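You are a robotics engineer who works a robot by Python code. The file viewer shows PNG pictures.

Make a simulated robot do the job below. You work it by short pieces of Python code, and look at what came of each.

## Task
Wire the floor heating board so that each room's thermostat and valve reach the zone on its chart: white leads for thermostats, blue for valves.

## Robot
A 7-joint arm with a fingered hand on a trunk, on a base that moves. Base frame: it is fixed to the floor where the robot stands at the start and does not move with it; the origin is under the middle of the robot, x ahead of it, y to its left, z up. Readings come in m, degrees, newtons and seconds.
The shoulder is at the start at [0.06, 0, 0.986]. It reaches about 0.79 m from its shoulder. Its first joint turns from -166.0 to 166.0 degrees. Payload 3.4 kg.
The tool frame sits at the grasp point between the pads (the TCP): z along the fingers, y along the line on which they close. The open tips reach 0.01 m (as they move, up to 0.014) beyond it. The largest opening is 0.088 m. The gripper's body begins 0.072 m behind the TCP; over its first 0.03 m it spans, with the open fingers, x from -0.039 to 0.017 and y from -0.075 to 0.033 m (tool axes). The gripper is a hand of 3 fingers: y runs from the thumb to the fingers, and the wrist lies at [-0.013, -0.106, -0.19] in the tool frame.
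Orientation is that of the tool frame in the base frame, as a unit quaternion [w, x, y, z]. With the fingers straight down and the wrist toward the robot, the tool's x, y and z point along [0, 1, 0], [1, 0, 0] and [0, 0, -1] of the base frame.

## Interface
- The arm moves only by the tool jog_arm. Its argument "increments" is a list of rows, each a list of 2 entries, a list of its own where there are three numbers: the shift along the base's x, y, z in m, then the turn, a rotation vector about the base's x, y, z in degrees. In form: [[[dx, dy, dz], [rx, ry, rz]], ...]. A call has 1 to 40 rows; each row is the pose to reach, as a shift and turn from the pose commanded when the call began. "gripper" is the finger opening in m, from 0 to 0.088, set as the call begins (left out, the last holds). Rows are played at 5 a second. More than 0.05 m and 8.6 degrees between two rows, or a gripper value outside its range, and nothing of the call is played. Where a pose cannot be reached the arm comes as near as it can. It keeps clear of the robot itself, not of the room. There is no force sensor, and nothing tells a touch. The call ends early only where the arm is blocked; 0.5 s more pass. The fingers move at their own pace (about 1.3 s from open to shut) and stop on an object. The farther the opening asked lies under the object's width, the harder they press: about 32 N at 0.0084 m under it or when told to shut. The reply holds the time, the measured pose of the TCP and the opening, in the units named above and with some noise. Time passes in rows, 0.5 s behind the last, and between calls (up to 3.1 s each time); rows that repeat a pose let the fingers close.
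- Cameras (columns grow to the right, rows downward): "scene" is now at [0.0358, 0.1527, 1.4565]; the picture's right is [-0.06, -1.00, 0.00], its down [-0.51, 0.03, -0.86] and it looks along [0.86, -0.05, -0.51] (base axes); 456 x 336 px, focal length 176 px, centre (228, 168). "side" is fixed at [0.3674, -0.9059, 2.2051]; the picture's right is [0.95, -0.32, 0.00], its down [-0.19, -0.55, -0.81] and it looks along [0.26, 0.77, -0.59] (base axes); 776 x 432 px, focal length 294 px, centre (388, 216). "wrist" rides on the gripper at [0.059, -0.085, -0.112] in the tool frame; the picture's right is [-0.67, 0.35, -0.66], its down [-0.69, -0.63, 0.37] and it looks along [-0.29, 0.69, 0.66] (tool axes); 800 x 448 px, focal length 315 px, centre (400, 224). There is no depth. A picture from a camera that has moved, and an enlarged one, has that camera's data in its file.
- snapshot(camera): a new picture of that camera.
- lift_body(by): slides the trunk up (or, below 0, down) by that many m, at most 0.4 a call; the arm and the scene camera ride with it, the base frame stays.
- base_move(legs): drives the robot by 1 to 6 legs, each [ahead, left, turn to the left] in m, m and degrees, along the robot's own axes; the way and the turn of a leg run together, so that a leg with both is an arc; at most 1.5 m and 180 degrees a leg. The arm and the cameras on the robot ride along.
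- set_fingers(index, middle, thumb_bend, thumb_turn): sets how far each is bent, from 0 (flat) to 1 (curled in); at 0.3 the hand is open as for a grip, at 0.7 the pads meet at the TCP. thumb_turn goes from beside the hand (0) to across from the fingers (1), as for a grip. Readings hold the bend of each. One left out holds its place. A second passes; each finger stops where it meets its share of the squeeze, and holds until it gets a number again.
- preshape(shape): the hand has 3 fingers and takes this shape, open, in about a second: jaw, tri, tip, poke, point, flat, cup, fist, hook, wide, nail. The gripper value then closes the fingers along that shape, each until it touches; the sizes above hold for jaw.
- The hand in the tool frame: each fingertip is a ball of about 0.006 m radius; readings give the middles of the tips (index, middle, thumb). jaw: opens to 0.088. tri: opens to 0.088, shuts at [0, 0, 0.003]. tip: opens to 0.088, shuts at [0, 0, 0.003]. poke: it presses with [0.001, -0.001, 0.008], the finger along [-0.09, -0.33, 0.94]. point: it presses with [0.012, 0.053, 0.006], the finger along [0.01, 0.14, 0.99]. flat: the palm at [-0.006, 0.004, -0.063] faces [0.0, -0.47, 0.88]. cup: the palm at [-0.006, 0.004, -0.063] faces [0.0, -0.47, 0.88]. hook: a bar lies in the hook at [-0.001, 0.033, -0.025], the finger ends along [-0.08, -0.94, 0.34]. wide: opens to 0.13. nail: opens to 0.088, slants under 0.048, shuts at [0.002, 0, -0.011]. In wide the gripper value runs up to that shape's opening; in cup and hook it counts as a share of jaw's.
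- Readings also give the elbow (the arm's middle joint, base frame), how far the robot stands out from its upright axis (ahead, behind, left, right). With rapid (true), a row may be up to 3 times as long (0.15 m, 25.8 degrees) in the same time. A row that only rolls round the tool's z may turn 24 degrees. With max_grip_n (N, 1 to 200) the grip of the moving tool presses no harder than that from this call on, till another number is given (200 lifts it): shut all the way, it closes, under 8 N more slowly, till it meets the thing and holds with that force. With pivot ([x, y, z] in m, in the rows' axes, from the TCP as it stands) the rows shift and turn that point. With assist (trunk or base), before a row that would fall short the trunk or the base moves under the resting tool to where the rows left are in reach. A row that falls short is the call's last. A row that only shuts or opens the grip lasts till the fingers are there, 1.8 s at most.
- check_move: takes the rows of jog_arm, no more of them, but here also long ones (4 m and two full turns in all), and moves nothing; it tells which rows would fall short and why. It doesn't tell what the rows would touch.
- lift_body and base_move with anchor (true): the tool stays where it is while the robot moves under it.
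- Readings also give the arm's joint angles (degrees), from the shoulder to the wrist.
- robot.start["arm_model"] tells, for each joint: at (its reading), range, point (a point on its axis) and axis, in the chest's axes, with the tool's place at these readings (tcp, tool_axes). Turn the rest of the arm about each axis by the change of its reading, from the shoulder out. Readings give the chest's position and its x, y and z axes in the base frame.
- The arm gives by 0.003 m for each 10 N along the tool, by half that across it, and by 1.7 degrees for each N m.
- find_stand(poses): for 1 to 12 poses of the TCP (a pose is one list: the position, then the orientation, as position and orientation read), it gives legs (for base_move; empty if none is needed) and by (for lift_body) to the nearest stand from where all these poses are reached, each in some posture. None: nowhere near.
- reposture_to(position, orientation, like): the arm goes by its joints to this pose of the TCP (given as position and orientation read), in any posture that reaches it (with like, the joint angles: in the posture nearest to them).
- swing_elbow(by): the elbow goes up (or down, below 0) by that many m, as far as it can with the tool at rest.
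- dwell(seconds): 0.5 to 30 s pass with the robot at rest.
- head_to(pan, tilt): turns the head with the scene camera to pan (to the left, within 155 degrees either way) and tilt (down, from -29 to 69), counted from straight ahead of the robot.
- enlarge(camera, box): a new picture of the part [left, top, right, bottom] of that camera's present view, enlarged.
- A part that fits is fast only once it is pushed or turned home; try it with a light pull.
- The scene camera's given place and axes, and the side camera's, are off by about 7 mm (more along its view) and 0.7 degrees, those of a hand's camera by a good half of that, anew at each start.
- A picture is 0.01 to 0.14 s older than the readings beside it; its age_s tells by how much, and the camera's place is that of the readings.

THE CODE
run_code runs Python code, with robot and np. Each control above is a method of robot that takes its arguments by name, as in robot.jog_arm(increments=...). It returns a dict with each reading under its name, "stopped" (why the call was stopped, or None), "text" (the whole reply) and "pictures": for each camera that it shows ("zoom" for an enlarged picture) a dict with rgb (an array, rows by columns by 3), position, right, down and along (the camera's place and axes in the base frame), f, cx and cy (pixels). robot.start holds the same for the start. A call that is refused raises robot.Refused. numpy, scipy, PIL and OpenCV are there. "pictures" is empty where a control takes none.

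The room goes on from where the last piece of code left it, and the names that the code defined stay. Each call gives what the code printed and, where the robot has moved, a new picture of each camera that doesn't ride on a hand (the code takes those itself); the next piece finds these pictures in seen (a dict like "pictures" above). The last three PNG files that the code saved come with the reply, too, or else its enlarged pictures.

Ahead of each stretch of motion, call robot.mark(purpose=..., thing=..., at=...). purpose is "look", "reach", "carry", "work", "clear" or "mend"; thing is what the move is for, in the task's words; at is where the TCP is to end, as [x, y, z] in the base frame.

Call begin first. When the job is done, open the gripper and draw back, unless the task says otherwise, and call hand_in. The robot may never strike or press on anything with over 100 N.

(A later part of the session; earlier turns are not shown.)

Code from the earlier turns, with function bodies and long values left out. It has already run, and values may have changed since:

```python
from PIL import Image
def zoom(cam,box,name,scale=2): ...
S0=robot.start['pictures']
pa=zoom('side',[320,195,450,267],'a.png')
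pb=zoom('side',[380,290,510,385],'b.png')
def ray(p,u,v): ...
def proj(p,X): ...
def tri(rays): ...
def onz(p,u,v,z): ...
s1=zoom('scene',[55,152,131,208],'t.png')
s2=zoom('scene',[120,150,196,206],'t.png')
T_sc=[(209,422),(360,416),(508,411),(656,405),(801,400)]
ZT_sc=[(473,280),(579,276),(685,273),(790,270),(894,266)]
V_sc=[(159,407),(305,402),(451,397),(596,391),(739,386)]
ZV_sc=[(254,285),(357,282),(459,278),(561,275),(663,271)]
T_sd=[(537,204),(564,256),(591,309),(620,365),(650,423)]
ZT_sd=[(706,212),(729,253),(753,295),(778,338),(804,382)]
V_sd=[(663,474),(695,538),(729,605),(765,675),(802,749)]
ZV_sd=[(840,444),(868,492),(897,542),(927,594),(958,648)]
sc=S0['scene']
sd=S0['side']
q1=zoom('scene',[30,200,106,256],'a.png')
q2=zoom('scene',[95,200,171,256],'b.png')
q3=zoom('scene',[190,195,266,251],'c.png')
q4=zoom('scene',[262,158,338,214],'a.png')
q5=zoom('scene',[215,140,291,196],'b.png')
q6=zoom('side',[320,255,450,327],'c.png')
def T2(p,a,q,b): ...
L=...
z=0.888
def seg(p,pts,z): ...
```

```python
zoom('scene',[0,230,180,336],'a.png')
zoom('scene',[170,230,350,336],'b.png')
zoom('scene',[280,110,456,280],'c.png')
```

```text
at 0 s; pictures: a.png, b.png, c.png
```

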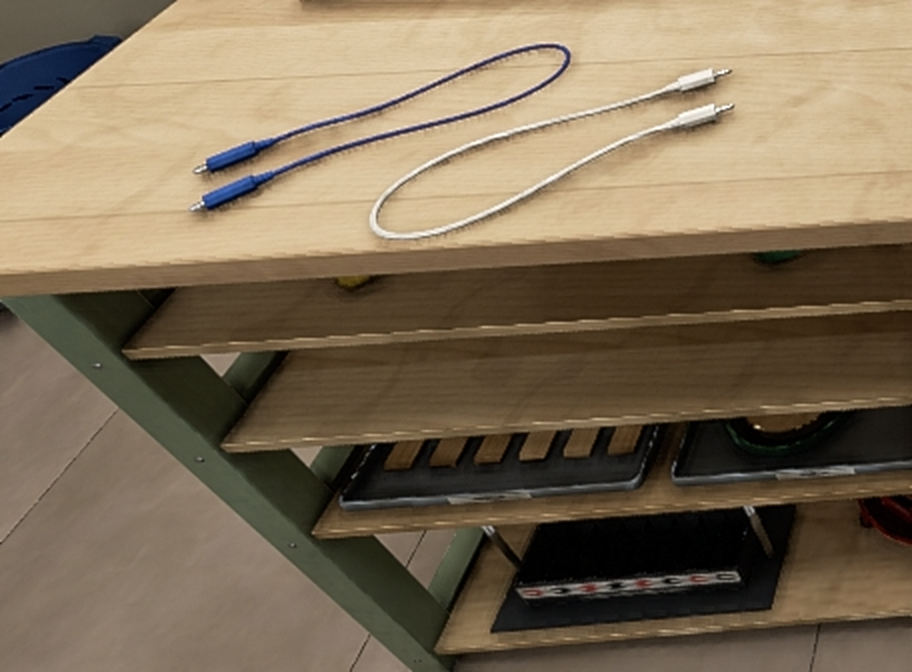

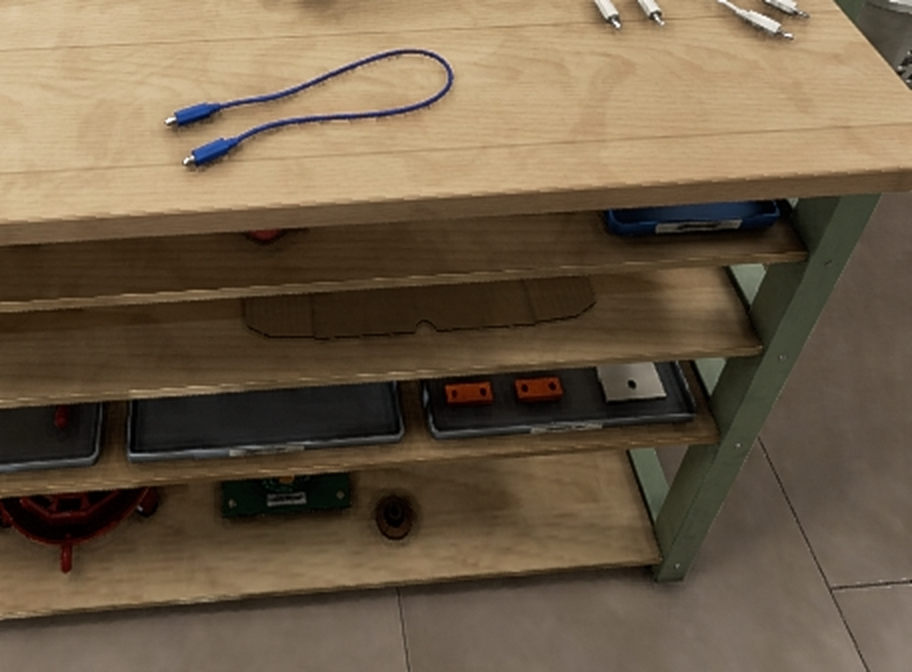

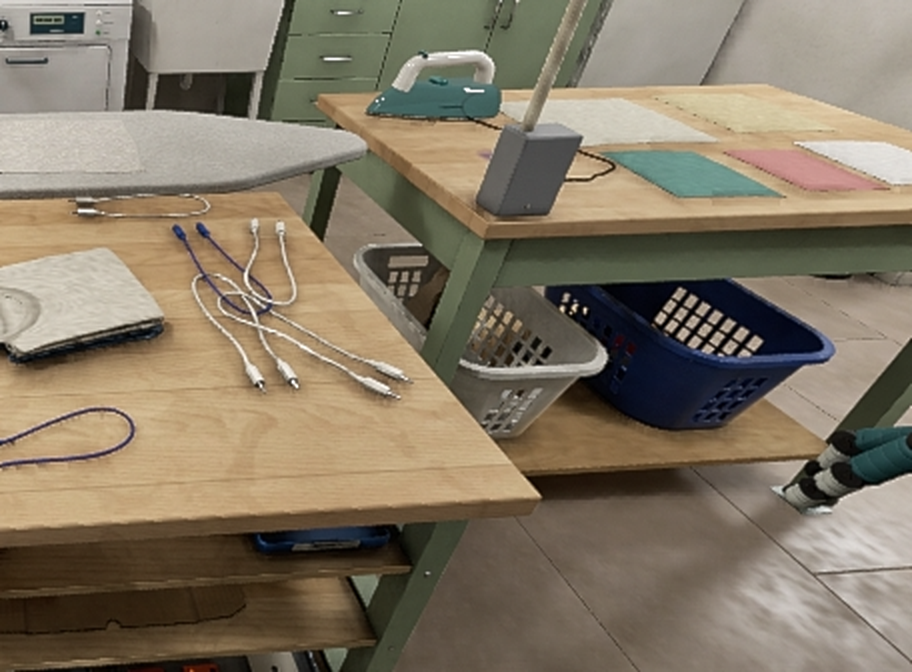

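```python
import os
def zp(cam,box):
    return robot.enlarge(camera=cam,box=box)['pictures']['zoom']
za=zp('side',[110,210,390,432]); wr=S0['wrist']
# base front-left corner (top rim)
print('base corner',tri([ray(za,1035/2,655/2),ray(wr,100,345)]))
for z in (0.2,0.25,0.3,0.35): print(z,onz(za,1052/2,700/2,z),onz(za,1075/2,850/2,z),onz(wr,60,400,z))
for z in (0.8,0.83): print('carriage',onz(za,935/2,428/2,z),onz(za,700/2,700/2,z))
zb=zp('scene',[170,230,350,336]); zc=zp('scene',[280,110,456,280]); zl=zp('scene',[0,230,180,336])
print('leg foot',onz(zb,680/2,580/2,0), onz(wr,240,307,0))
print('shelf corner',tri([ray(zb,660/2,558/2),ray(wr,232,300)]))
print('table 2 corner',[onz(zc,487/2,222/2,z) for z in (0.8,0.876)], onz(wr,500,378,0),onz(wr,372,270,0))
print('towel', tri([ray(sc,233,12),ray(sd,366,189)]))
print(onz(sd,381,432,0.876))
```

```text
base corner (array([ 0.2266, -0.2023,  0.8274]), [np.float64(0.04547868712503651), np.float64(0.045478687125036464)])
0.2 [0.2412 0.0617 0.2   ] [ 0.2432 -0.1614  0.2   ] [ 0.128  -0.2069  0.2   ]
0.25 [0.2444 0.0376 0.25  ] [ 0.2463 -0.18    0.25  ] [ 0.1289 -0.2086  0.25  ]
0.3 [0.2475 0.0135 0.3   ] [ 0.2494 -0.1986  0.3   ] [ 0.1299 -0.2104  0.3   ]
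0.35 [ 0.2507 -0.0107  0.35  ] [ 0.2525 -0.2171  0.35  ] [ 0.1308 -0.2121  0.35  ]
carriage [0.1752 0.1868 0.8   ] [-0.1053 -0.098   0.8   ]
carriage [0.1793 0.1634 0.83  ] [-0.0952 -0.1153  0.83  ]
leg foot [ 0.5104 -0.3833  0.    ] [ 0.55   -0.3858  0.    ]
shelf corner (array([ 0.5209, -0.3427,  0.0686]), [np.float64(0.008879830749301692), np.float64(0.008879830749301787)])
table 2 corner [array([ 1.1241, -0.8112,  0.8   ]), array([ 0.9981, -0.6996,  0.876 ])] [ 1.1276 -1.88    0.    ] [ 1.0682 -0.7662  0.    ]
towel (array([0.6181, 0.1117, 1.5779]), [np.float64(0.008790091848173734), np.float64(0.008790091848173675)])
[ 0.4795 -0.4904  0.876 ]
at 0 s; pictures: 025_zoom.png, 026_zoom.png, 027_zoom.png
```

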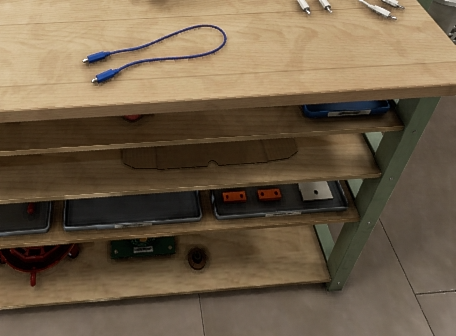

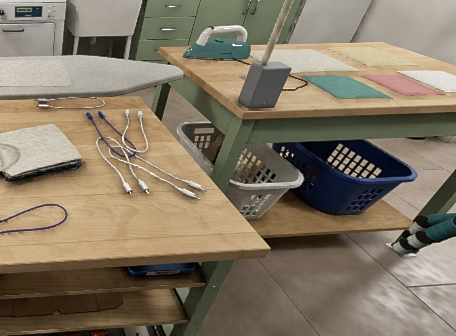

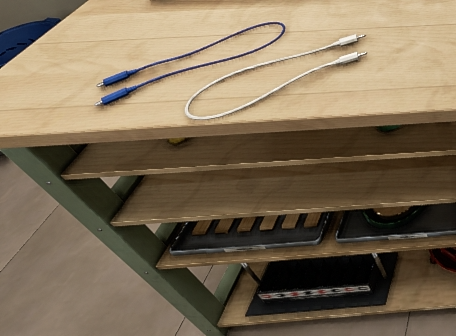

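```python
lib=r'''
import numpy as np, cv2
from PIL import Image, ImageDraw
from scipy.spatial.transform import Rotation as Rot, Slerp
from scipy.optimize import least_squares
AM=robot.start['arm_model']
AP=np.array(AM['point']);AA=np.array(AM['axis']);AA/=np.linalg.norm(AA,axis=1)[:,None]
Q0=np.array(AM['at']);QR=np.array(AM['range'])
TR0=Rot.from_matrix(np.array(AM['tool_axes']).T).as_matrix();TP0=np.array(AM['tcp'])
def rodr(a,t):
    K=np.array([[0,-a[2],a[1]],[a[2],0,-a[0]],[-a[1],a[0],0]]);return np.eye(3)+np.sin(t)*K+(1-np.cos(t))*K@K
def fk(q,full=False):
    R=np.eye(3);t=np.zeros(3);pts=[];ax=[]
    for i in range(7):
        pts.append(R@AP[i]+t);ax.append(R@AA[i])
        Ri=rodr(AA[i],np.radians(q[i]-Q0[i]));ti=AP[i]-Ri@AP[i]
        t=R@ti+t;R=R@Ri
    if full: return R@TP0+t,R@TR0,np.array(pts),np.array(ax)
    return R@TP0+t,R@TR0
def ik(p,R,q0,w=0.002):
    def f(q):
        pp,RR=fk(q);return np.r_[(pp-p),0.2*Rot.from_matrix(RR@R.T).as_rotvec(),w*np.radians(q-q0)]
    s=least_squares(f,np.clip(q0,QR[:,0]+.1,QR[:,1]-.1),bounds=(QR[:,0],QR[:,1]),x_scale=50)
    return s.x,np.linalg.norm(s.fun[:6])
def q2R(q): return Rot.from_quat([q[1],q[2],q[3],q[0]]).as_matrix()
def R2q(R):
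    x,y,z,w=Rot.from_matrix(R).as_quat();return [w,x,y,z]
def unit(v): v=np.array(v,float);return v/np.linalg.norm(v)
def Rpick(yaw,alpha):
    # pin points along yaw (deg); fingers lean toward the pin by alpha
    p=np.array([np.cos(np.radians(yaw)),np.sin(np.radians(yaw)),0]);a=np.radians(alpha);dn=np.array([0,0,-1.])
    z=np.cos(a)*dn+np.sin(a)*p;x=-np.cos(a)*p+np.sin(a)*dn
    return np.c_[x,np.cross(z,x),z]
def Rins(h,alpha):
    # pin straight down, fingers point along heading h, alpha below level
    p=np.array([np.cos(np.radians(h)),np.sin(np.radians(h)),0]);a=np.radians(alpha);dn=np.array([0,0,-1.])
    z=np.cos(a)*p+np.sin(a)*dn;x=np.sin(a)*p-np.cos(a)*dn
    return np.c_[x,np.cross(z,x),z]
'''
open('lib0.py','w').write(lib);exec(lib)
for e in (2,10,20,30,60):
    q=Q0.copy();q[3]=e;_,_,pts,_=fk(q,True);print(e,np.linalg.norm(pts[5]-pts[1]))
print(TR0.T@(AP[5]-TP0))
rng=np.random.default_rng(0)
def sols(P,R,base,n=14):
    ch=np.array([base[0],base[1],base[2]]);out=[]
    Rb=rodr([0,0,1],np.radians(base[3])) if len(base)>3 else np.eye(3)
    for k in range(n):
        q0=rng.uniform(QR[:,0]*.7,QR[:,1]*.7) if k else Q0
        q,e=ik(Rb.T@(np.array(P)-ch),Rb.T@R,q0,w=1e-4)
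        if e<1e-3:
            el=Rb@fk(q,True)[2][3]+ch
            out.append((np.round(q).astype(int).tolist(),np.round(el,2).tolist()))
    return out
b=(0.22,0.5,1.05)
for nm,P,R in (('zone h0',(0.89,0.54,0.95),Rins(0,40)),('zone h40',(0.89,0.54,0.95),Rins(40,40)),('second',(0.58,0.5,0.885),Rpick(180,40)),('WF',(0.596,0.507,0.885),Rpick(-67,40)),('BL',(0.535,0.832,0.885),Rpick(125,40)),('BM',(0.545,0.206,0.885),Rpick(107,40))):
    print(nm)
    for s in sols(P,R,b,8): print('   ',s)
```

```text
2 0.5720604933495088
10 0.5747674187601568
20 0.5742426962371617
30 0.5693807206727869
60 0.5293173196647856
[-0.0127 -0.1059 -0.1898]
zone h0
    ([-33, 46, -21, 81, 119, -43, -9], [0.46, 0.6, 1.21])
    ([-62, 90, -92, 81, 55, 41, 105], [0.43, 0.71, 1.05])
    ([118, -83, 95, 81, -136, -36, -70], [0.43, 0.71, 1.08])
    ([-39, 48, -31, 81, -52, 39, 168], [0.46, 0.62, 1.2])
    ([-31, 45, -19, 81, -63, 44, 172], [0.47, 0.6, 1.21])
zone h40
    ([-46, 50, -57, 99, 133, 21, -33], [0.45, 0.63, 1.2])
    ([-7, 34, -5, 99, -157, 12, -133], [0.45, 0.52, 1.25])
    ([-58, 93, -94, 99, -46, -50, -168], [0.45, 0.7, 1.04])
    ([36, 46, 51, 99, 52, -30, -11], [0.46, 0.4, 1.22])
    ([-3, 34, -1, 99, 29, -13, 39], [0.45, 0.51, 1.25])
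    ([0, 34, 4, 99, 33, -14, 33], [0.45, 0.5, 1.25])
    ([-31, 39, -34, 99, -23, -12, 107], [0.45, 0.58, 1.24])
    ([151, -38, 147, 99, -21, -12, 104], [0.45, 0.57, 1.24])
second
    ([-64, 66, -69, 99, 17, 87, 63], [0.42, 0.7, 1.15])
    ([-34, 39, -24, 99, -16, 87, 92], [0.45, 0.59, 1.23])
    ([-61, 60, -63, 99, 12, 86, 68], [0.42, 0.69, 1.17])
    ([111, -84, 96, 99, 34, 94, 48], [0.41, 0.73, 1.07])
    ([-45, 44, -38, 99, -8, 85, 85], [0.44, 0.63, 1.22])
WF
BL
    ([-59, 59, -38, 71, 56, 110, 148], [0.42, 0.69, 1.16])
    ([-31, 53, 8, 71, -153, -97, -17], [0.47, 0.62, 1.18])
    ([-31, 53, 8, 71, -153, -97, -17], [0.47, 0.62, 1.18])
    ([-44, 53, -11, 71, 39, 101, 156], [0.45, 0.65, 1.18])
    ([-33, 52, 5, 71, -151, -97, -18], [0.47, 0.63, 1.18])
    ([-36, 52, 1, 71, -148, -99, -20], [0.46, 0.63, 1.18])
    ([-32, 53, 8, 71, -153, -97, -17], [0.47, 0.62, 1.18])
    ([-56, 57, -33, 71, 53, 108, 149], [0.43, 0.69, 1.17])
BM
    ([22, 72, -50, 52, 18, 115, 86], [0.51, 0.38, 1.11])
    ([44, 63, 2, 52, 162, -115, -73], [0.46, 0.33, 1.14])
    ([44, 63, 2, 52, 162, -115, -73], [0.46, 0.33, 1.14])
    ([32, 65, -24, 52, -1, 113, 97], [0.49, 0.36, 1.13])
    ([-158, -72, 130, 52, 18, 115, 86], [0.51, 0.38, 1.11])
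    ([44, 63, 2, 52, -18, 115, 107], [0.46, 0.33, 1.14])
    ([29, 67, -31, 52, 4, 114, 94], [0.49, 0.36, 1.13])
at 0 s; pictures: none, as the robot has not moved
```

```python
lib1=r'''
import pickle,glob
def blob(p,u,v,r,thr=0.5):
    g=p['rgb'].astype(float).mean(2);H,W=g.shape
    x0,x1,y0,y1=int(u-r),int(u+r)+1,int(v-r),int(v+r)+1
    if x0<0 or y0<0 or x1>W or y1>H: return None
    c=g[y0:y1,x0:x1];bg=np.percentile(c,65);mn=c.min()
    if bg-mn<25: return None
    m=(c<mn+thr*(bg-mn)).astype(np.uint8)
    n,lab,st,ce=cv2.connectedComponentsWithStats(m)
    best=min(range(1,n),key=lambda i:np.hypot(ce[i][0]+x0+.5-u,ce[i][1]+y0+.5-v)+(50 if st[i][4]<3 else 0))
    mm=cv2.dilate((lab==best).astype(np.uint8),np.ones((3,3),np.uint8),iterations=1 if r<20 else 2)>0
    w=np.clip((bg-c)/(bg-mn)*1.25-0.12,0,1)*mm
    yy,xx=np.mgrid[y0:y1,x0:x1]
    return (w*(xx+.5)).sum()/w.sum(),(w*(yy+.5)).sum()/w.sum(),w.sum(),st[best][2],st[best][3]
def meta(p): return {k:v for k,v in p.items() if k!='rgb'}
def save(img,name,scale=1):
    im=Image.fromarray(img) if isinstance(img,np.ndarray) else img
    if scale!=1: im=im.resize((int(im.width*scale),int(im.height*scale)),Image.LANCZOS)
    im.save(name)
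def zp(cam,box):
    r=robot.enlarge(camera=cam,box=[int(round(b)) for b in box]);p=r['pictures']['zoom'];return p
SZ={'scene':(456,336),'side':(776,432),'wrist':(800,448)}
def zat(cam,full,X,k=6):
    u,v=proj(full,X);W,H=SZ[cam];w,h=W/k,H/k
    u=min(max(u,w/2),W-w/2);v=min(max(v,h/2),H-h/2)
    return zp(cam,[u-w/2,v-h/2,u+w/2,v+h/2])
'''
open('lib1.py','w').write(lib1);exec(lib1)
OBS=[]
SOCK={}
for nm,a,b,s in (('T',T_sc,T_sd,s1),('ZT',ZT_sc,ZT_sd,s1),('V',V_sc,V_sd,s2),('ZV',ZV_sc,ZV_sd,s2)):
    for i in range(5):
        A=blob(s,a[i][0]/2,a[i][1]/2,7);B=blob(pa,b[i][0]/2,b[i][1]/2,6)
        OBS.append(('scene',0,meta(s),nm+str(i+1),A[:2]));OBS.append(('side',0,meta(pa),nm+str(i+1),B[:2]))
        SOCK[nm+str(i+1)]=tri([ray(s,*A[:2]),ray(pa,*B[:2])])[0]
        print(nm,i+1,np.round(A,1),np.round(B,1),SOCK[nm+str(i+1)])
r=robot.snapshot(camera='wrist');print(r['text']);print(r.keys())
r=robot.snapshot(camera='wrist');print(meta(r['pictures']['wrist']))
r=robot.snapshot(camera='wrist');print(meta(r['pictures']['wrist']))
save(zp('wrist',[310,340,443,415])['rgb'],'a.png');save(zp('wrist',[390,170,523,245])['rgb'],'b.png')
```

```text
T 1 [105.1 211.1  14.2   7.    4. ] [268.9 102.1   6.    4.    2. ] [0.7881 0.8863 0.9244]
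T 2 [179.9 208.3  13.7   6.    3. ] [282.  128.    6.8   4.    2. ] [0.7891 0.8272 0.924 ]
T 3 [254.3 205.5  14.6   7.    3. ] [295.8 154.7   6.2   4.    2. ] [0.7905 0.7682 0.9235]
T 4 [328.  202.7  12.    6.    3. ] [310.1 182.5   7.    4.    3. ] [0.7916 0.709  0.9234]
T 5 [401.1 200.1  12.3   6.    3. ] [325.  211.6   7.8   4.    3. ] [0.7928 0.6498 0.923 ]
ZT 1 [236.8 140.2  11.1   6.    2. ] [353.1 106.4   6.3   4.    2. ] [0.8841 0.8335 0.931 ]
ZT 2 [289.9 138.5  11.1   6.    3. ] [364.9 126.7   6.7   4.    2. ] [0.8851 0.7875 0.9305]
ZT 3 [342.8 136.6  10.7   6.    3. ] [376.9 147.4   7.2   4.    3. ] [0.886  0.7413 0.9305]
ZT 4 [395.2 134.8  10.7   6.    2. ] [389.3 169.    7.4   4.    2. ] [0.8868 0.6951 0.9303]
ZT 5 [447.3 133.1  10.8   6.    2. ] [402.2 191.1   8.    4.    2. ] [0.8877 0.6491 0.93  ]
V 1 [ 79.6 203.8  26.9   9.    4. ] [331.6 237.4  15.8   5.    3. ] [0.7819 0.5852 0.937 ]
V 2 [153.  201.1  27.8   8.    4. ] [347.8 269.3  17.6   6.    4. ] [0.7829 0.5257 0.9369]
V 3 [225.9 198.3  28.3   8.    5. ] [364.9 302.9  19.2   6.    4. ] [0.784  0.466  0.9368]
V 4 [298.2 195.7  27.1   8.    5. ] [382.7 338.   20.4   6.    4. ] [0.7848 0.4063 0.9369]
V 5 [369.9 193.1  24.6   8.    4. ] [401.5 374.9  22.1   7.    4. ] [0.7857 0.3466 0.9369]
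ZV 1 [127.1 142.8  19.1   8.    4. ] [420.3 222.3  16.4   6.    3. ] [0.8889 0.5867 0.9298]
ZV 2 [178.6 141.   20.4   8.    4. ] [434.2 246.4  17.2   6.    3. ] [0.8897 0.5403 0.9298]
ZV 3 [229.9 139.2  19.5   8.    4. ] [448.7 271.3  18.5   6.    4. ] [0.8905 0.4938 0.9299]
ZV 4 [280.8 137.5  19.2   7.    3. ] [463.7 297.2  19.5   6.    4. ] [0.8912 0.4474 0.9298]
ZV 5 [331.4 135.9  19.1   7.    4. ] [479.3 324.1  20.4   6.    4. ] [0.892  0.401  0.9298]
taken
dict_keys(['stopped', 'text', 'taken', 'pictures'])
{'position': array([ 0.1478, -0.243 ,  1.2378]), 'right': array([ 0.347 , -0.6698,  0.6565]), 'down': array([-0.6287, -0.6855, -0.3671]), 'along': array([ 0.696 , -0.2853, -0.659 ]), 'f': 314.9, 'cx': 400.0, 'cy': 224.0, 'age_s': 0.032}
{'position': array([ 0.1478, -0.243 ,  1.2378]), 'right': array([ 0.347 , -0.6698,  0.6565]), 'down': array([-0.6287, -0.6855, -0.3671]), 'along': array([ 0.696 , -0.2853, -0.659 ]), 'f': 314.9, 'cx': 400.0, 'cy': 224.0, 'age_s': 0.032}
at 0 s; pictures: a.png, b.png
```

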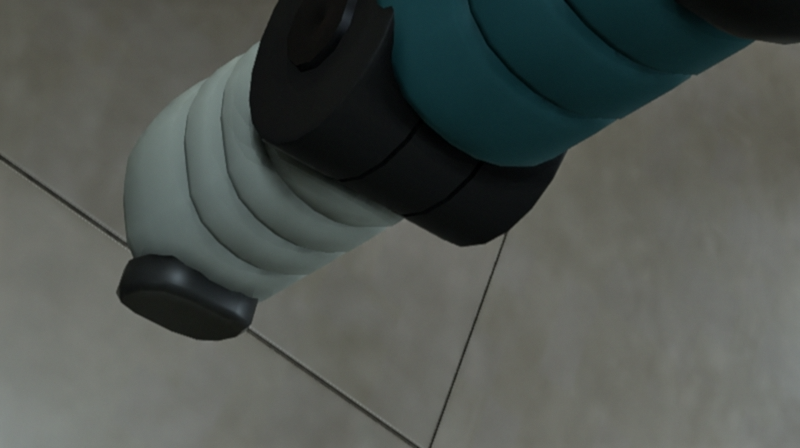

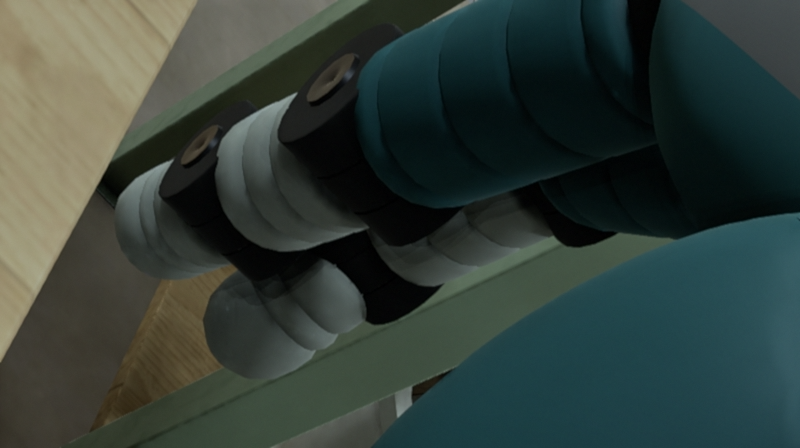

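```python
def ikd(p,R,q0,it=30):
    q=np.array(q0,float)
    for k in range(it):
        pp,RR,pts,ax=fk(q,True)
        e=np.r_[p-pp,0.2*Rot.from_matrix(R@RR.T).as_rotvec()]
        J=np.vstack([np.cross(ax,pp-pts).T,0.2*ax.T])
        mid=QR.mean(1);hr=(QR[:,1]-QR[:,0])/2
        g=-((q-mid)/hr)**7*0.1
        Ji=J.T@np.linalg.inv(J@J.T+1e-5*np.eye(6))
        dq=Ji@e+(np.eye(7)-Ji@J)@g*(1 if k<5 else 0)
        m=np.abs(dq).max()
        if m>0.2: dq*=0.2/m
        q=np.clip(q+np.degrees(dq),QR[:,0],QR[:,1])
        if k>=5 and np.linalg.norm(e)<1e-4: break
    return q,np.linalg.norm(e)
def simpath(poses,base,q0,verbose=True):
    ch=np.array(base[:3]);Rb=rodr([0,0,1],np.radians(base[3])) if len(base)>3 else np.eye(3)
    q=np.array(q0,float);p0,R0=fk(q);worst=0;out=[]
    for nm,P,R in poses:
        p1=Rb.T@(np.array(P)-ch);R1=Rb.T@R
        rv=Rot.from_matrix(R1@R0.T).as_rotvec();n=int(max(np.linalg.norm(p1-p0)/0.04,np.linalg.norm(rv)/0.15))+1;w=0
        for s in np.linspace(0,1,n+1)[1:]:
            q,e=ikd(p0+s*(p1-p0),Rot.from_rotvec(s*rv).as_matrix()@R0,q);w=max(w,e)
        p0,R0=p1,R1;worst=max(worst,w)
        if verbose: print('  %-10s'%nm,np.round(q).astype(int),'err %.3f'%w,'elbow',np.round(Rb@fk(q,True)[2][3]+ch,2))
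    return q,worst
al=35
seq=[('preWF',(0.59,0.53,0.98),Rpick(-67,al)),('WF',(0.596,0.507,0.885),Rpick(-67,al)),('up',(0.6,0.6,1.15),Rins(30,al)),('ZT1',(0.885,0.833,0.95),Rins(60,al)),('back',(0.75,0.78,1.08),Rins(30,al)),('2nd',(0.58,0.8,0.885),Rpick(180,al)),('up',(0.65,0.8,1.05),Rins(10,al)),('T3',(0.79,0.768,0.945),Rins(10,al))]
for b in ((0.2,0.77,0.986),(0.2,0.77,1.1),(0.2,0.65,1.1),(0.2,0.9,1.1)):
    print(b);simpath(seq,b,Q0)
```

```text
(0.2, 0.77, 0.986)
  preWF      [-16 -22 -52 128   9  20 -83] err 0.000 elbow [0.19 0.72 1.24]
  WF         [-53 -26 -94 132  13   4 -99] err 0.000 elbow [0.22 0.66 1.22]
  up         [ 24 -31 -16 122  33  34  19] err 0.000 elbow [0.16 0.8  1.23]
  ZT1        [-13  35 -22  89 106  26 -39] err 0.000 elbow [0.43 0.8  1.18]
  back       [-33 -11 -26 119 112 -21 -41] err 0.000 elbow [0.25 0.75 1.25]
  2nd        [-28  31 -13  93 159 -97 -82] err 0.000 elbow [0.41 0.84 1.19]
  up         [-28 -21  -1 135 107 -54 -13] err 0.000 elbow [0.21 0.74 1.24]
  T3         [-20  16  -8 116  83 -37  12] err 0.000 elbow [0.36 0.8  1.23]
(0.2, 0.77, 1.1)
  preWF      [-53 -27 -93 138  13  -2 -99] err 0.000 elbow [0.22 0.65 1.33]
  WF         [ -75  -46 -120  132    4  -15 -107] err 0.000 elbow [0.24 0.57 1.27]
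  up         [ 10 -30 -31 140  56  17 -13] err 0.000 elbow [0.15 0.77 1.34]
  ZT1        [-134  -72 -116   90   34  -16  -29] err 0.000 elbow [0.46 0.61 1.17]
  back       [-102  -43  -86  130   56  -51  -11] err 0.000 elbow [0.33 0.61 1.29]
  2nd        [-156  -66 -121   94  118 -109  -47] err 0.000 elbow [0.5  0.7  1.19]
  up         [-105  -24  -74  145   77  -70   17] err 0.000 elbow [0.32 0.69 1.34]
  T3         [-140  -57 -121  116   45  -74   13] err 0.000 elbow [0.45 0.65 1.23]
(0.2, 0.65, 1.1)
  preWF      [ -9 -14 -28 147   5  -9 -62] err 0.053 elbow [0.23 0.63 1.36]
  WF         [-22  24 -45 147 -25 -40 -21] err 0.052 elbow [0.39 0.67 1.33]
  up         [ 17 -45   2 147  22  10  45] err 0.072 elbow [0.11 0.7  1.31]
  ZT1        [-10  49   2  87 -14 -18  76] err 0.037 elbow [0.48 0.69 1.25]
  back       [-81  14 -59 123  84 -24  13] err 0.000 elbow [0.3  0.72 1.35]
  2nd        [-23  55  13  76 156 -98 -60] err 0.000 elbow [0.47 0.75 1.22]
  up         [-23   9  25 129 100 -67  20] err 0.000 elbow [0.32 0.69 1.35]
  T3         [-17  41  14 105  78 -58  26] err 0.000 elbow [0.45 0.72 1.28]
(0.2, 0.9, 1.1)
  preWF      [ -66  -41 -114  112    1   13 -102] err 0.000 elbow [0.22 0.72 1.29]
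  WF         [ -75  -57 -125  106   -8    5 -106] err 0.000 elbow [0.23 0.67 1.22]
  up         [-31 -22 -84 118  51  27 -21] err 0.000 elbow [0.2  0.82 1.34]
  ZT1        [-126  -67 -126   81   46    5  -39] err 0.000 elbow [0.43 0.72 1.18]
  back       [-83 -49 -88 126  54 -32 -25] err 0.000 elbow [0.27 0.7  1.27]
  2nd        [-138  -60 -124  100  109 -103  -61] err 0.000 elbow [0.45 0.76 1.21]
  up         [-69 -38 -71 147  55 -57   4] err 0.033 elbow [0.24 0.75 1.31]
  T3         [-118  -57 -120  117   34  -59    7] err 0.000 elbow [0.39 0.71 1.23]
at 0 s; pictures: none, as the robot has not moved
```

```python
def show(r):
    for k in ('stopped','time_s','position','orientation','finger_gap','bend','fingertips','joint angles','elbow','robot x, y, heading','chest position'):
        if k in r: print(k,':',r[k])
robot.mark(purpose='reach',thing='white lead',at=[0.596,0.507,0.885])
r=robot.base_move(legs=[[0.20,0.77,0]])
print(r['text']);last=r
w=robot.snapshot(camera='wrist')['pictures']['wrist'];save(w['rgb'],'a.png')
```

```text
time_s: 4.3
position: [0.4317, 0.4523, 1.1271]
orientation: [0.001, 0.711, 0.703, 0.0]
finger_gap: 0.0876
shape: jaw
bend: [0.3, 0.3, 0.3, 0.97]
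fingertips: [[0.0045, 0.049, 0.0024], [-0.0091, 0.0496, 0.0036], [0.0, -0.0497, 0.0013]]
joint angles: [-9.6, -18.4, -69.9, 87.3, 15.1, 80.9, -62.1]
elbow: [0.1964, 0.7144, 1.2374]
trunk travel left (down, up): [-0.459, 0.131]
robot x, y, heading: [0.2008, 0.7544, -0.7]
stands out: [0.297, 0.245, 0.252, 0.363]
chest position: [0.2026, 0.7568, 0.9852]
chest axes: [[0.9999, -0.0128, 0.0009], [0.0128, 0.9999, 0.0], [-0.0009, 0.0, 1.0]]
head pan, tilt: [-3.2, 30.6]
at 4 s; pictures: scene, side, a.png
```

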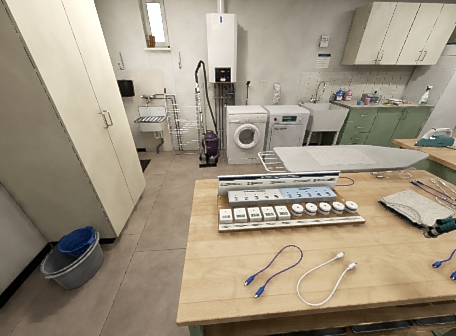

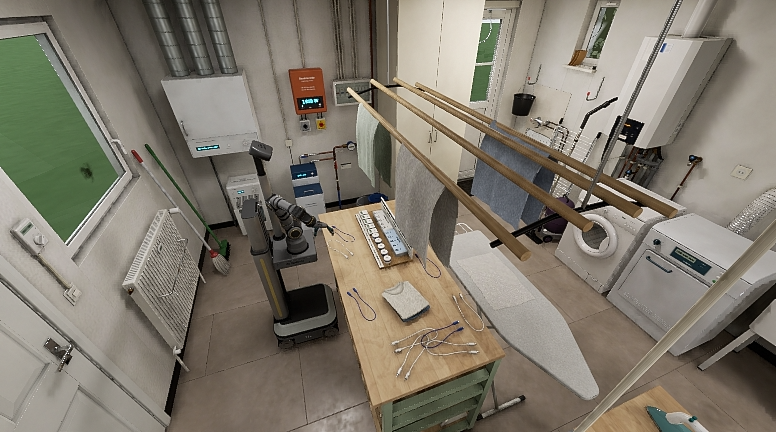

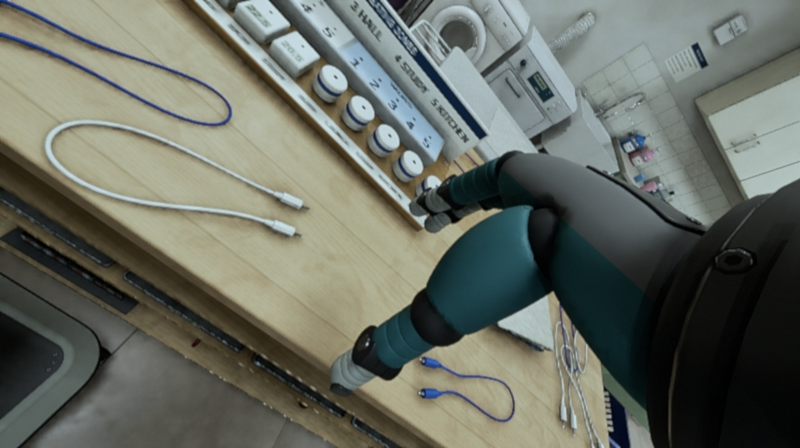

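```python
sc1=seen['scene'];print(meta(sc1));print(meta(w))
def holes(cam,full,tag,names=None,k=6,rad=0.006,corr=None,draw=None,shift=(0,0)):
    # zoom on groups of holes, return observations
    names=list(names or SOCK);res=[];done=set();ims=[]
    W,H=SZ[cam]
    for n in names:
        if n in done: continue
        fp=corr(full) if corr else full
        u,v=proj(fp,SOCK[n])
        if not(5<u<W-5 and 5<v<H-5) or (SOCK[n]-fp['position'])@fp['along']<0.03: continue
        p=zat(cam,fp,SOCK[n],k);pc_=corr(p) if corr else p
        im=Image.fromarray(p['rgb']);d=ImageDraw.Draw(im)
        for m in names:
            if m in done: continue
            u,v=proj(pc_,SOCK[m]);dist=np.linalg.norm(SOCK[m]-p['position'])
            rr=rad*p['f']/dist
            b=blob(p,u+shift[0],v+shift[1],rr)
            if b is None: continue
            done.add(m);res.append((cam,tag,meta(p),m,b[:2],b[2:],np.array(b[:2])-[u,v]))
            d.ellipse([b[0]-9,b[1]-9,b[0]+9,b[1]+9],outline='red');d.text((b[0]+10,b[1]-10),m,fill='red');d.point((u,v),fill='green')
        ims.append(im)
    return res,ims
def mosaic(ims,cols,name,scale=1):
    w_,h_=ims[0].size;rows=(len(ims)+cols-1)//cols
    M=Image.new('RGB',(w_*cols,h_*rows))
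    for i,im in enumerate(ims): M.paste(im,((i%cols)*w_,(i//cols)*h_))
    save(M,name,scale)
res,ims=holes('scene',sc1,1,rad=0.011)
for o in res: print(o[3],np.round(o[5],1),np.round(o[6],1))
mosaic(ims,3,'a.png')
save(zp('scene',[200,160,380,240])['rgb'],'b.png',2)
```

```text
{'position': array([0.2399, 0.9088, 1.4565]), 'right': array([-0.0695, -0.9976, -0.0001]), 'down': array([-0.5063,  0.0353, -0.8616]), 'along': array([ 0.8595, -0.0598, -0.5076]), 'f': 176.1, 'cx': 228.0, 'cy': 168.0, 'age_s': 0.037}
{'position': array([0.3461, 0.511 , 1.2384]), 'right': array([ 0.3395, -0.6736,  0.6565]), 'down': array([-0.6377, -0.6779, -0.3657]), 'along': array([ 0.6914, -0.2946, -0.6598]), 'f': 314.9, 'cx': 400.0, 'cy': 224.0, 'age_s': 0.053}
T1 [25.3  7.   4. ] [7.5 6.7]
T2 [23.5  7.   4. ] [9.3 6.6]
T3 [160.3  31.    8. ] [ -0.4 -11.8]
ZT1 [18.2  6.   4. ] [7.  5.1]
ZT2 [18.  6.  4.] [8.3 5.2]
ZT3 [17.9  6.   4. ] [9.3 5.4]
T4 [155.5  30.    8. ] [ -0.5 -11.6]
T5 [141.3  30.    8. ] [ -1. -11.]
ZT4 [17.4  6.   4. ] [10.4  5.5]
ZT5 [14.5  5.   4. ] [11.3  5.5]
V1 [102.2  29.   11. ] [ -2.9 -12.4]
ZV1 [18.6  5.   6. ] [11.4  5.4]
ZV2 [12.4  4.   4. ] [11.6  5.5]
V2 [120.3  28.   10. ] [ -3.1 -11.5]
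V3 [104.8  28.   10. ] [ -3.6 -10.9]
V4 [108.7  27.   10. ] [ -3.3 -10.9]
ZV3 [24.8 13.   7. ] [-4.2 -8.9]
ZV4 [4.8 2.  3. ] [12.2  5.6]
ZV5 [1.9 1.  1. ] [11.7  5.3]
V5 [99.4 26.   9. ] [ -2.3 -10.5]
at 4 s; pictures: a.png, b.png
```

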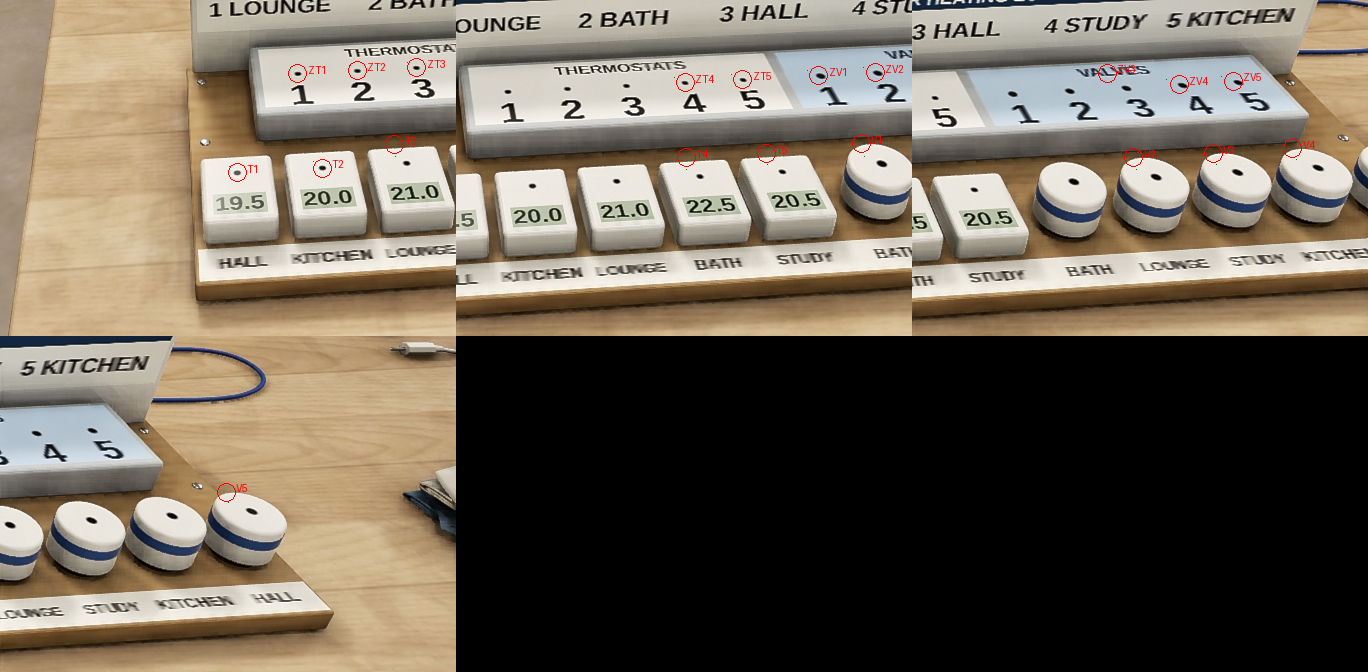

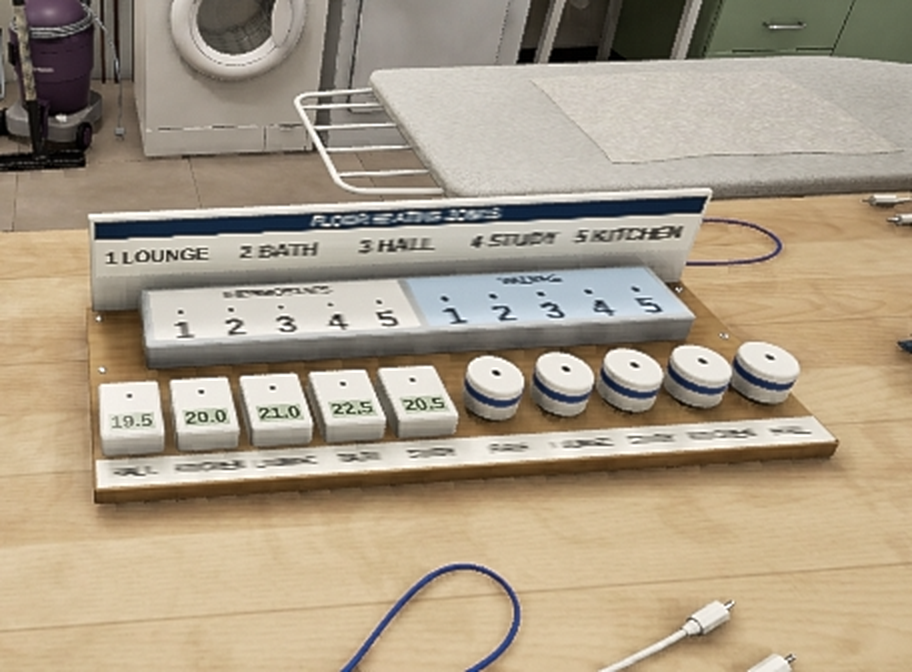

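```python
lib2=r'''
def findhole(p,u,v,X,search):
    # small dark blob with a light ring, near (u,v)
    d=np.array(X)-p['position'];zc=d@p['along'];s=p['f']/zc*np.linalg.norm(d)/zc**1*zc/np.linalg.norm(d)
    rad=0.0026*p['f']/zc*(np.linalg.norm(d)/zc)**.5
    g=p['rgb'].astype(np.float32).mean(2);H,W=g.shape
    k=max(3,int(rad*3.2)|1)
    R=int(search+2*k);x0,x1,y0,y1=max(0,int(u-R)),min(W,int(u+R)),max(0,int(v-R)),min(H,int(v+R))
    if x1-x0<k+2 or y1-y0<k+2: return None
    c=g[y0:y1,x0:x1]
    bh=cv2.morphologyEx(c,cv2.MORPH_CLOSE,cv2.getStructuringElement(cv2.MORPH_ELLIPSE,(k,k)))
    dk=(bh-c)/(bh+1)
    n,lab,st,ce=cv2.connectedComponentsWithStats((dk>0.22).astype(np.uint8))
    best=None
    for i in range(1,n):
        x,y,w_,h_,a=st[i]
        if x+x0<2 or y+y0<2 or x+x0+w_>W-2 or y+y0+h_>H-2: continue
        if a<0.25*rad*rad or max(w_,h_)>3.6*rad+3 or a<0.45*w_*h_: continue
        dd=np.hypot(ce[i][0]+x0+.5-u,ce[i][1]+y0+.5-v)
        if dd>search: continue
        m=(lab==i).astype(np.uint8);it=max(1,int(rad*.35))
        m1=cv2.dilate(m,np.ones((3,3),np.uint8),iterations=it)>0
        ring=(cv2.dilate(m,np.ones((3,3),np.uint8),iterations=it+max(1,int(rad*.4)))>0)&~m1
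        if c[ring].std()>0.13*c[ring].mean() or c[ring].mean()<80: continue
        if best is None or dd<best[0]:
            bg=np.median(c[ring]);mn=np.percentile(c[m>0],15)
            w=np.clip((bg-c)/(bg-mn)*1.5-0.2,0,1)*m1;yy,xx=np.mgrid[y0:y1,x0:x1]
            best=(dd,(w*(xx+.5)).sum()/w.sum(),(w*(yy+.5)).sum()/w.sum(),w.sum())
    return None if best is None else best[1:]
CAL={'scene':np.zeros(6),'side':np.zeros(6),'wrist':np.zeros(6)}
def camR(p):
    M=np.c_[p['right'],p['down'],p['along']];U,_,Vt=np.linalg.svd(M);return U@Vt
def applyc(p,c):
    R=camR(p);q=dict(p);q['position']=np.array(p['position'])+R@c[:3];R=R@Rot.from_rotvec(c[3:]).as_matrix()
    q['right'],q['down'],q['along']=R.T;return q
PIC={}
def cor(cam,p,tag=None):
    c=CAL[cam]+(PIC.get((cam,tag),0) if tag is not None else 0)
    return applyc(p,c)
def holes(cam,full,tag,names=None,k=6,search=0.008,add=True):
    names=list(names or SOCK);res=[];done=set();ims=[];W,H=SZ[cam];fp=cor(cam,full,tag)
    for n in names:
        if n in done: continue
        u,v=proj(fp,SOCK[n])
        if not(3<u<W-3 and 3<v<H-3) or (SOCK[n]-fp['position'])@fp['along']<0.03: continue
        p=zat(cam,fp,SOCK[n],k);pc_=cor(cam,p,tag)
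        im=Image.fromarray(p['rgb']);d=ImageDraw.Draw(im)
        for m in names:
            if m in done: continue
            zc=(SOCK[m]-pc_['position'])@pc_['along']
            if zc<0.03: continue
            u,v=proj(pc_,SOCK[m])
            if m!=n and not(20<u<W-20 and 20<v<H-20): continue
            done.add(m)
            b=findhole(p,u,v,SOCK[m],search*p['f']/zc)
            if b is None: continue
            res.append((cam,tag,meta(p),m,b[:2]));rr=0.006*p['f']/zc
            d.ellipse([b[0]-rr,b[1]-rr,b[0]+rr,b[1]+rr],outline='red');d.text((b[0]+rr,b[1]-rr),m,fill='red')
        ims.append(im)
    if add:
        OBS[:]=[o for o in OBS if not(o[0]==cam and o[1]==tag and o[3] in done)]+res
    return res,ims
BP=np.array([0.889,0.618,np.radians(1.0), -0.098,-0.106, 0.930,0.9237,0.937, 0.0462,0.0594, 0.123,-0.123,0.150,-0.152])
def board(b):
    c,s=np.cos(b[2]),np.sin(b[2]);o={}
    for nm,dx,z,pit,dy in (('ZT',0,b[5],b[8],b[10]),('ZV',0,b[5],b[8],b[11]),('T',b[3],b[6],b[9],b[12]),('V',b[4],b[7],b[9],b[13])):
        for i in range(5):
            y=dy+(2-i)*pit;o[nm+str(i+1)]=np.array([b[0]+c*dx-s*y,b[1]+s*dx+c*y,z])
    return o
LM={}
def bundle(verbose=True):
    global BP,SOCK
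    pics=sorted({(o[0],o[1]) for o in OBS if o[0]!='side'},key=str);lms=sorted({o[3] for o in OBS if o[3] in LM})
    x0=np.r_[BP,CAL['scene'],CAL['side'],CAL['wrist'],np.concatenate([PIC.get(k,np.zeros(6)) for k in pics]),np.concatenate([LM[l] for l in lms]+[np.zeros(0)])]
    nb=len(BP);ci={'scene':0,'side':1,'wrist':2}
    Rs=np.array([camR(o[2]) for o in OBS]);Ps=np.array([o[2]['position'] for o in OBS]);F=np.array([o[2]['f'] for o in OBS]);C=np.array([[o[2]['cx'],o[2]['cy']] for o in OBS]);UV=np.array([o[4] for o in OBS])
    cidx=np.array([ci[o[0]] for o in OBS]);pidx=np.array([pics.index((o[0],o[1])) if o[0]!='side' else -1 for o in OBS])
    sig=np.array([(1.0 if o[3] in LM else 0.35)*(2.5 if o[0]=='wrist' else 1) for o in OBS])
    def un(x):
        return x[:nb],x[nb:nb+18].reshape(3,6),np.vstack([x[nb+18:nb+18+6*len(pics)].reshape(-1,6),np.zeros((1,6))]),x[nb+18+6*len(pics):].reshape(-1,3)
    def rep(x):
        b,cal,pp,lm=un(x);S=board(b);S.update(dict(zip(lms,lm)))
        X=np.array([S[o[3]] for o in OBS]);c=cal[cidx]+pp[pidx]
        d=np.einsum('nji,nj->ni',Rs,X-Ps)-c[:,:3];d=Rot.from_rotvec(c[:,3:]).inv().apply(d)
        return C+F[:,None]*d[:,:2]/d[:,2:]-UV
    def f(x):
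        b,cal,pp,lm=un(x)
        pr=np.array([[.005,.005,.009,.008,.008,.008]]*2+[[.003,.003,.005,.005,.005,.005]])
        e=rep(x)/sig[:,None];nn=np.linalg.norm(e,axis=1,keepdims=True);e=e/np.sqrt(1+(nn/4)**2)**.5
        return np.r_[e.ravel(),(cal/pr).ravel(),(pp[:-1]/PNOISE).ravel()]
    s=least_squares(f,x0,x_scale=0.001)
    b,cal,pp,lm=un(s.x);BP=b.copy();SOCK=board(b)
    for k,i in ci.items(): CAL[k]=cal[i].copy()
    for k,v in zip(pics,pp): PIC[k]=v.copy()
    for k,v in zip(lms,lm): LM[k]=v.copy()
    e=rep(s.x)
    if verbose:
        sd=np.sqrt(np.diag(np.linalg.pinv(s.jac.T@s.jac)))
        print('board',b,'\n sd',sd[:nb])
        for k,i in ci.items(): print(k,'mm',np.round(cal[i][:3]*1e3,1),'deg',np.round(np.degrees(cal[i][3:]),2),'sd',np.round(sd[nb+6*i:nb+6*i+3]*1e3,1),np.round(np.degrees(sd[nb+6*i+3:nb+6*i+6]),2))
        for j,k in list(enumerate(pics))[-8:]:
            m=pidx==j;print(k,m.sum(),'rms %.2f max %.2f'%(np.sqrt((e[m]**2).mean()),np.abs(e[m]).max()),np.round(pp[j][:3]*1e3,1),np.round(np.degrees(pp[j][3:]),2))
        m=pidx==-1;print('side rms %.2f'%np.sqrt((e[m]**2).mean()))
    return e
PNOISE=np.array([.0005]*3+[.0012]*3)
'''
open('lib2.py','w').write(lib2);exec(lib2)
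res,ims=holes('scene',sc1,1,search=0.012)
print(len(res));mosaic(ims,3,'a.png')
e=bundle()
res,ims=holes('wrist',w,1,search=0.012,k=4)
print(len(res));mosaic(ims,2,'b.png')
e=bundle()
```

```text
10
board [ 0.8804  0.5277  0.0188 -0.095  -0.1069  0.9354  0.9295  0.9435  0.046   0.059   0.2125 -0.0335  0.2395 -0.0605] 
 sd [  3.3912 180.6621   0.0024   0.0003   0.0005   0.0063   0.0061   0.006    0.0001   0.0001 180.6941 180.6941 180.6941 180.694 ]
scene mm [ 1.9 -0.8  5.8] deg [-0.02 -0.37 -0.31] sd [4.2 4.3 6.6] [0.3  0.09 0.09]
side mm [-2.4 -1.   3.1] deg [ 0.09 -0.18  0.08] sd [4.4 4.2 5.9] [0.14 0.17 0.25]
wrist mm [-0. -0. -0.] deg [ 0. -0. -0.] sd [3. 3. 5.] [0.29 0.29 0.29]
('scene', 0) 20 rms 0.04 max 0.09 [ 0. -0. -0.] [ 0.    0.   -0.01]
('scene', 1) 10 rms 0.02 max 0.07 [-0. -0.  0.] [-0.   -0.01 -0.  ]
side rms 0.05
13
board [ 0.8816  0.8593  0.0199 -0.095  -0.1071  0.9348  0.9285  0.9425  0.046   0.059  -0.117  -0.363  -0.0899 -0.3899] 
 sd [ 1.6654 83.654   0.0022  0.0003  0.0004  0.0039  0.0037  0.0036  0.0001  0.0001 83.6706 83.6706 83.6706 83.6705]
scene mm [-0.5  0.4 12. ] deg [ 0.27 -0.38 -0.33] sd [2.6 2.9 3.9] [0.22 0.09 0.09]
side mm [-1.  -1.7  5.1] deg [ 0.13 -0.05 -0.17] sd [4.  3.8 5.1] [0.11 0.13 0.19]
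wrist mm [ 0.8  1.1 -2.3] deg [-0.21 -0.18  0.17] sd [2.6 2.5 3.9] [0.18 0.19 0.12]
('scene', 0) 20 rms 0.05 max 0.12 [0. 0. 0.] [-0.01  0.01 -0.  ]
('scene', 1) 10 rms 0.02 max 0.05 [-0.1 -0.   0. ] [ 0.01 -0.02 -0.  ]
('wrist', 1) 13 rms 0.07 max 0.16 [ 0.  0. -0.] [-0.01 -0.01  0.01]
side rms 0.05
at 4 s; pictures: a.png, b.png
```

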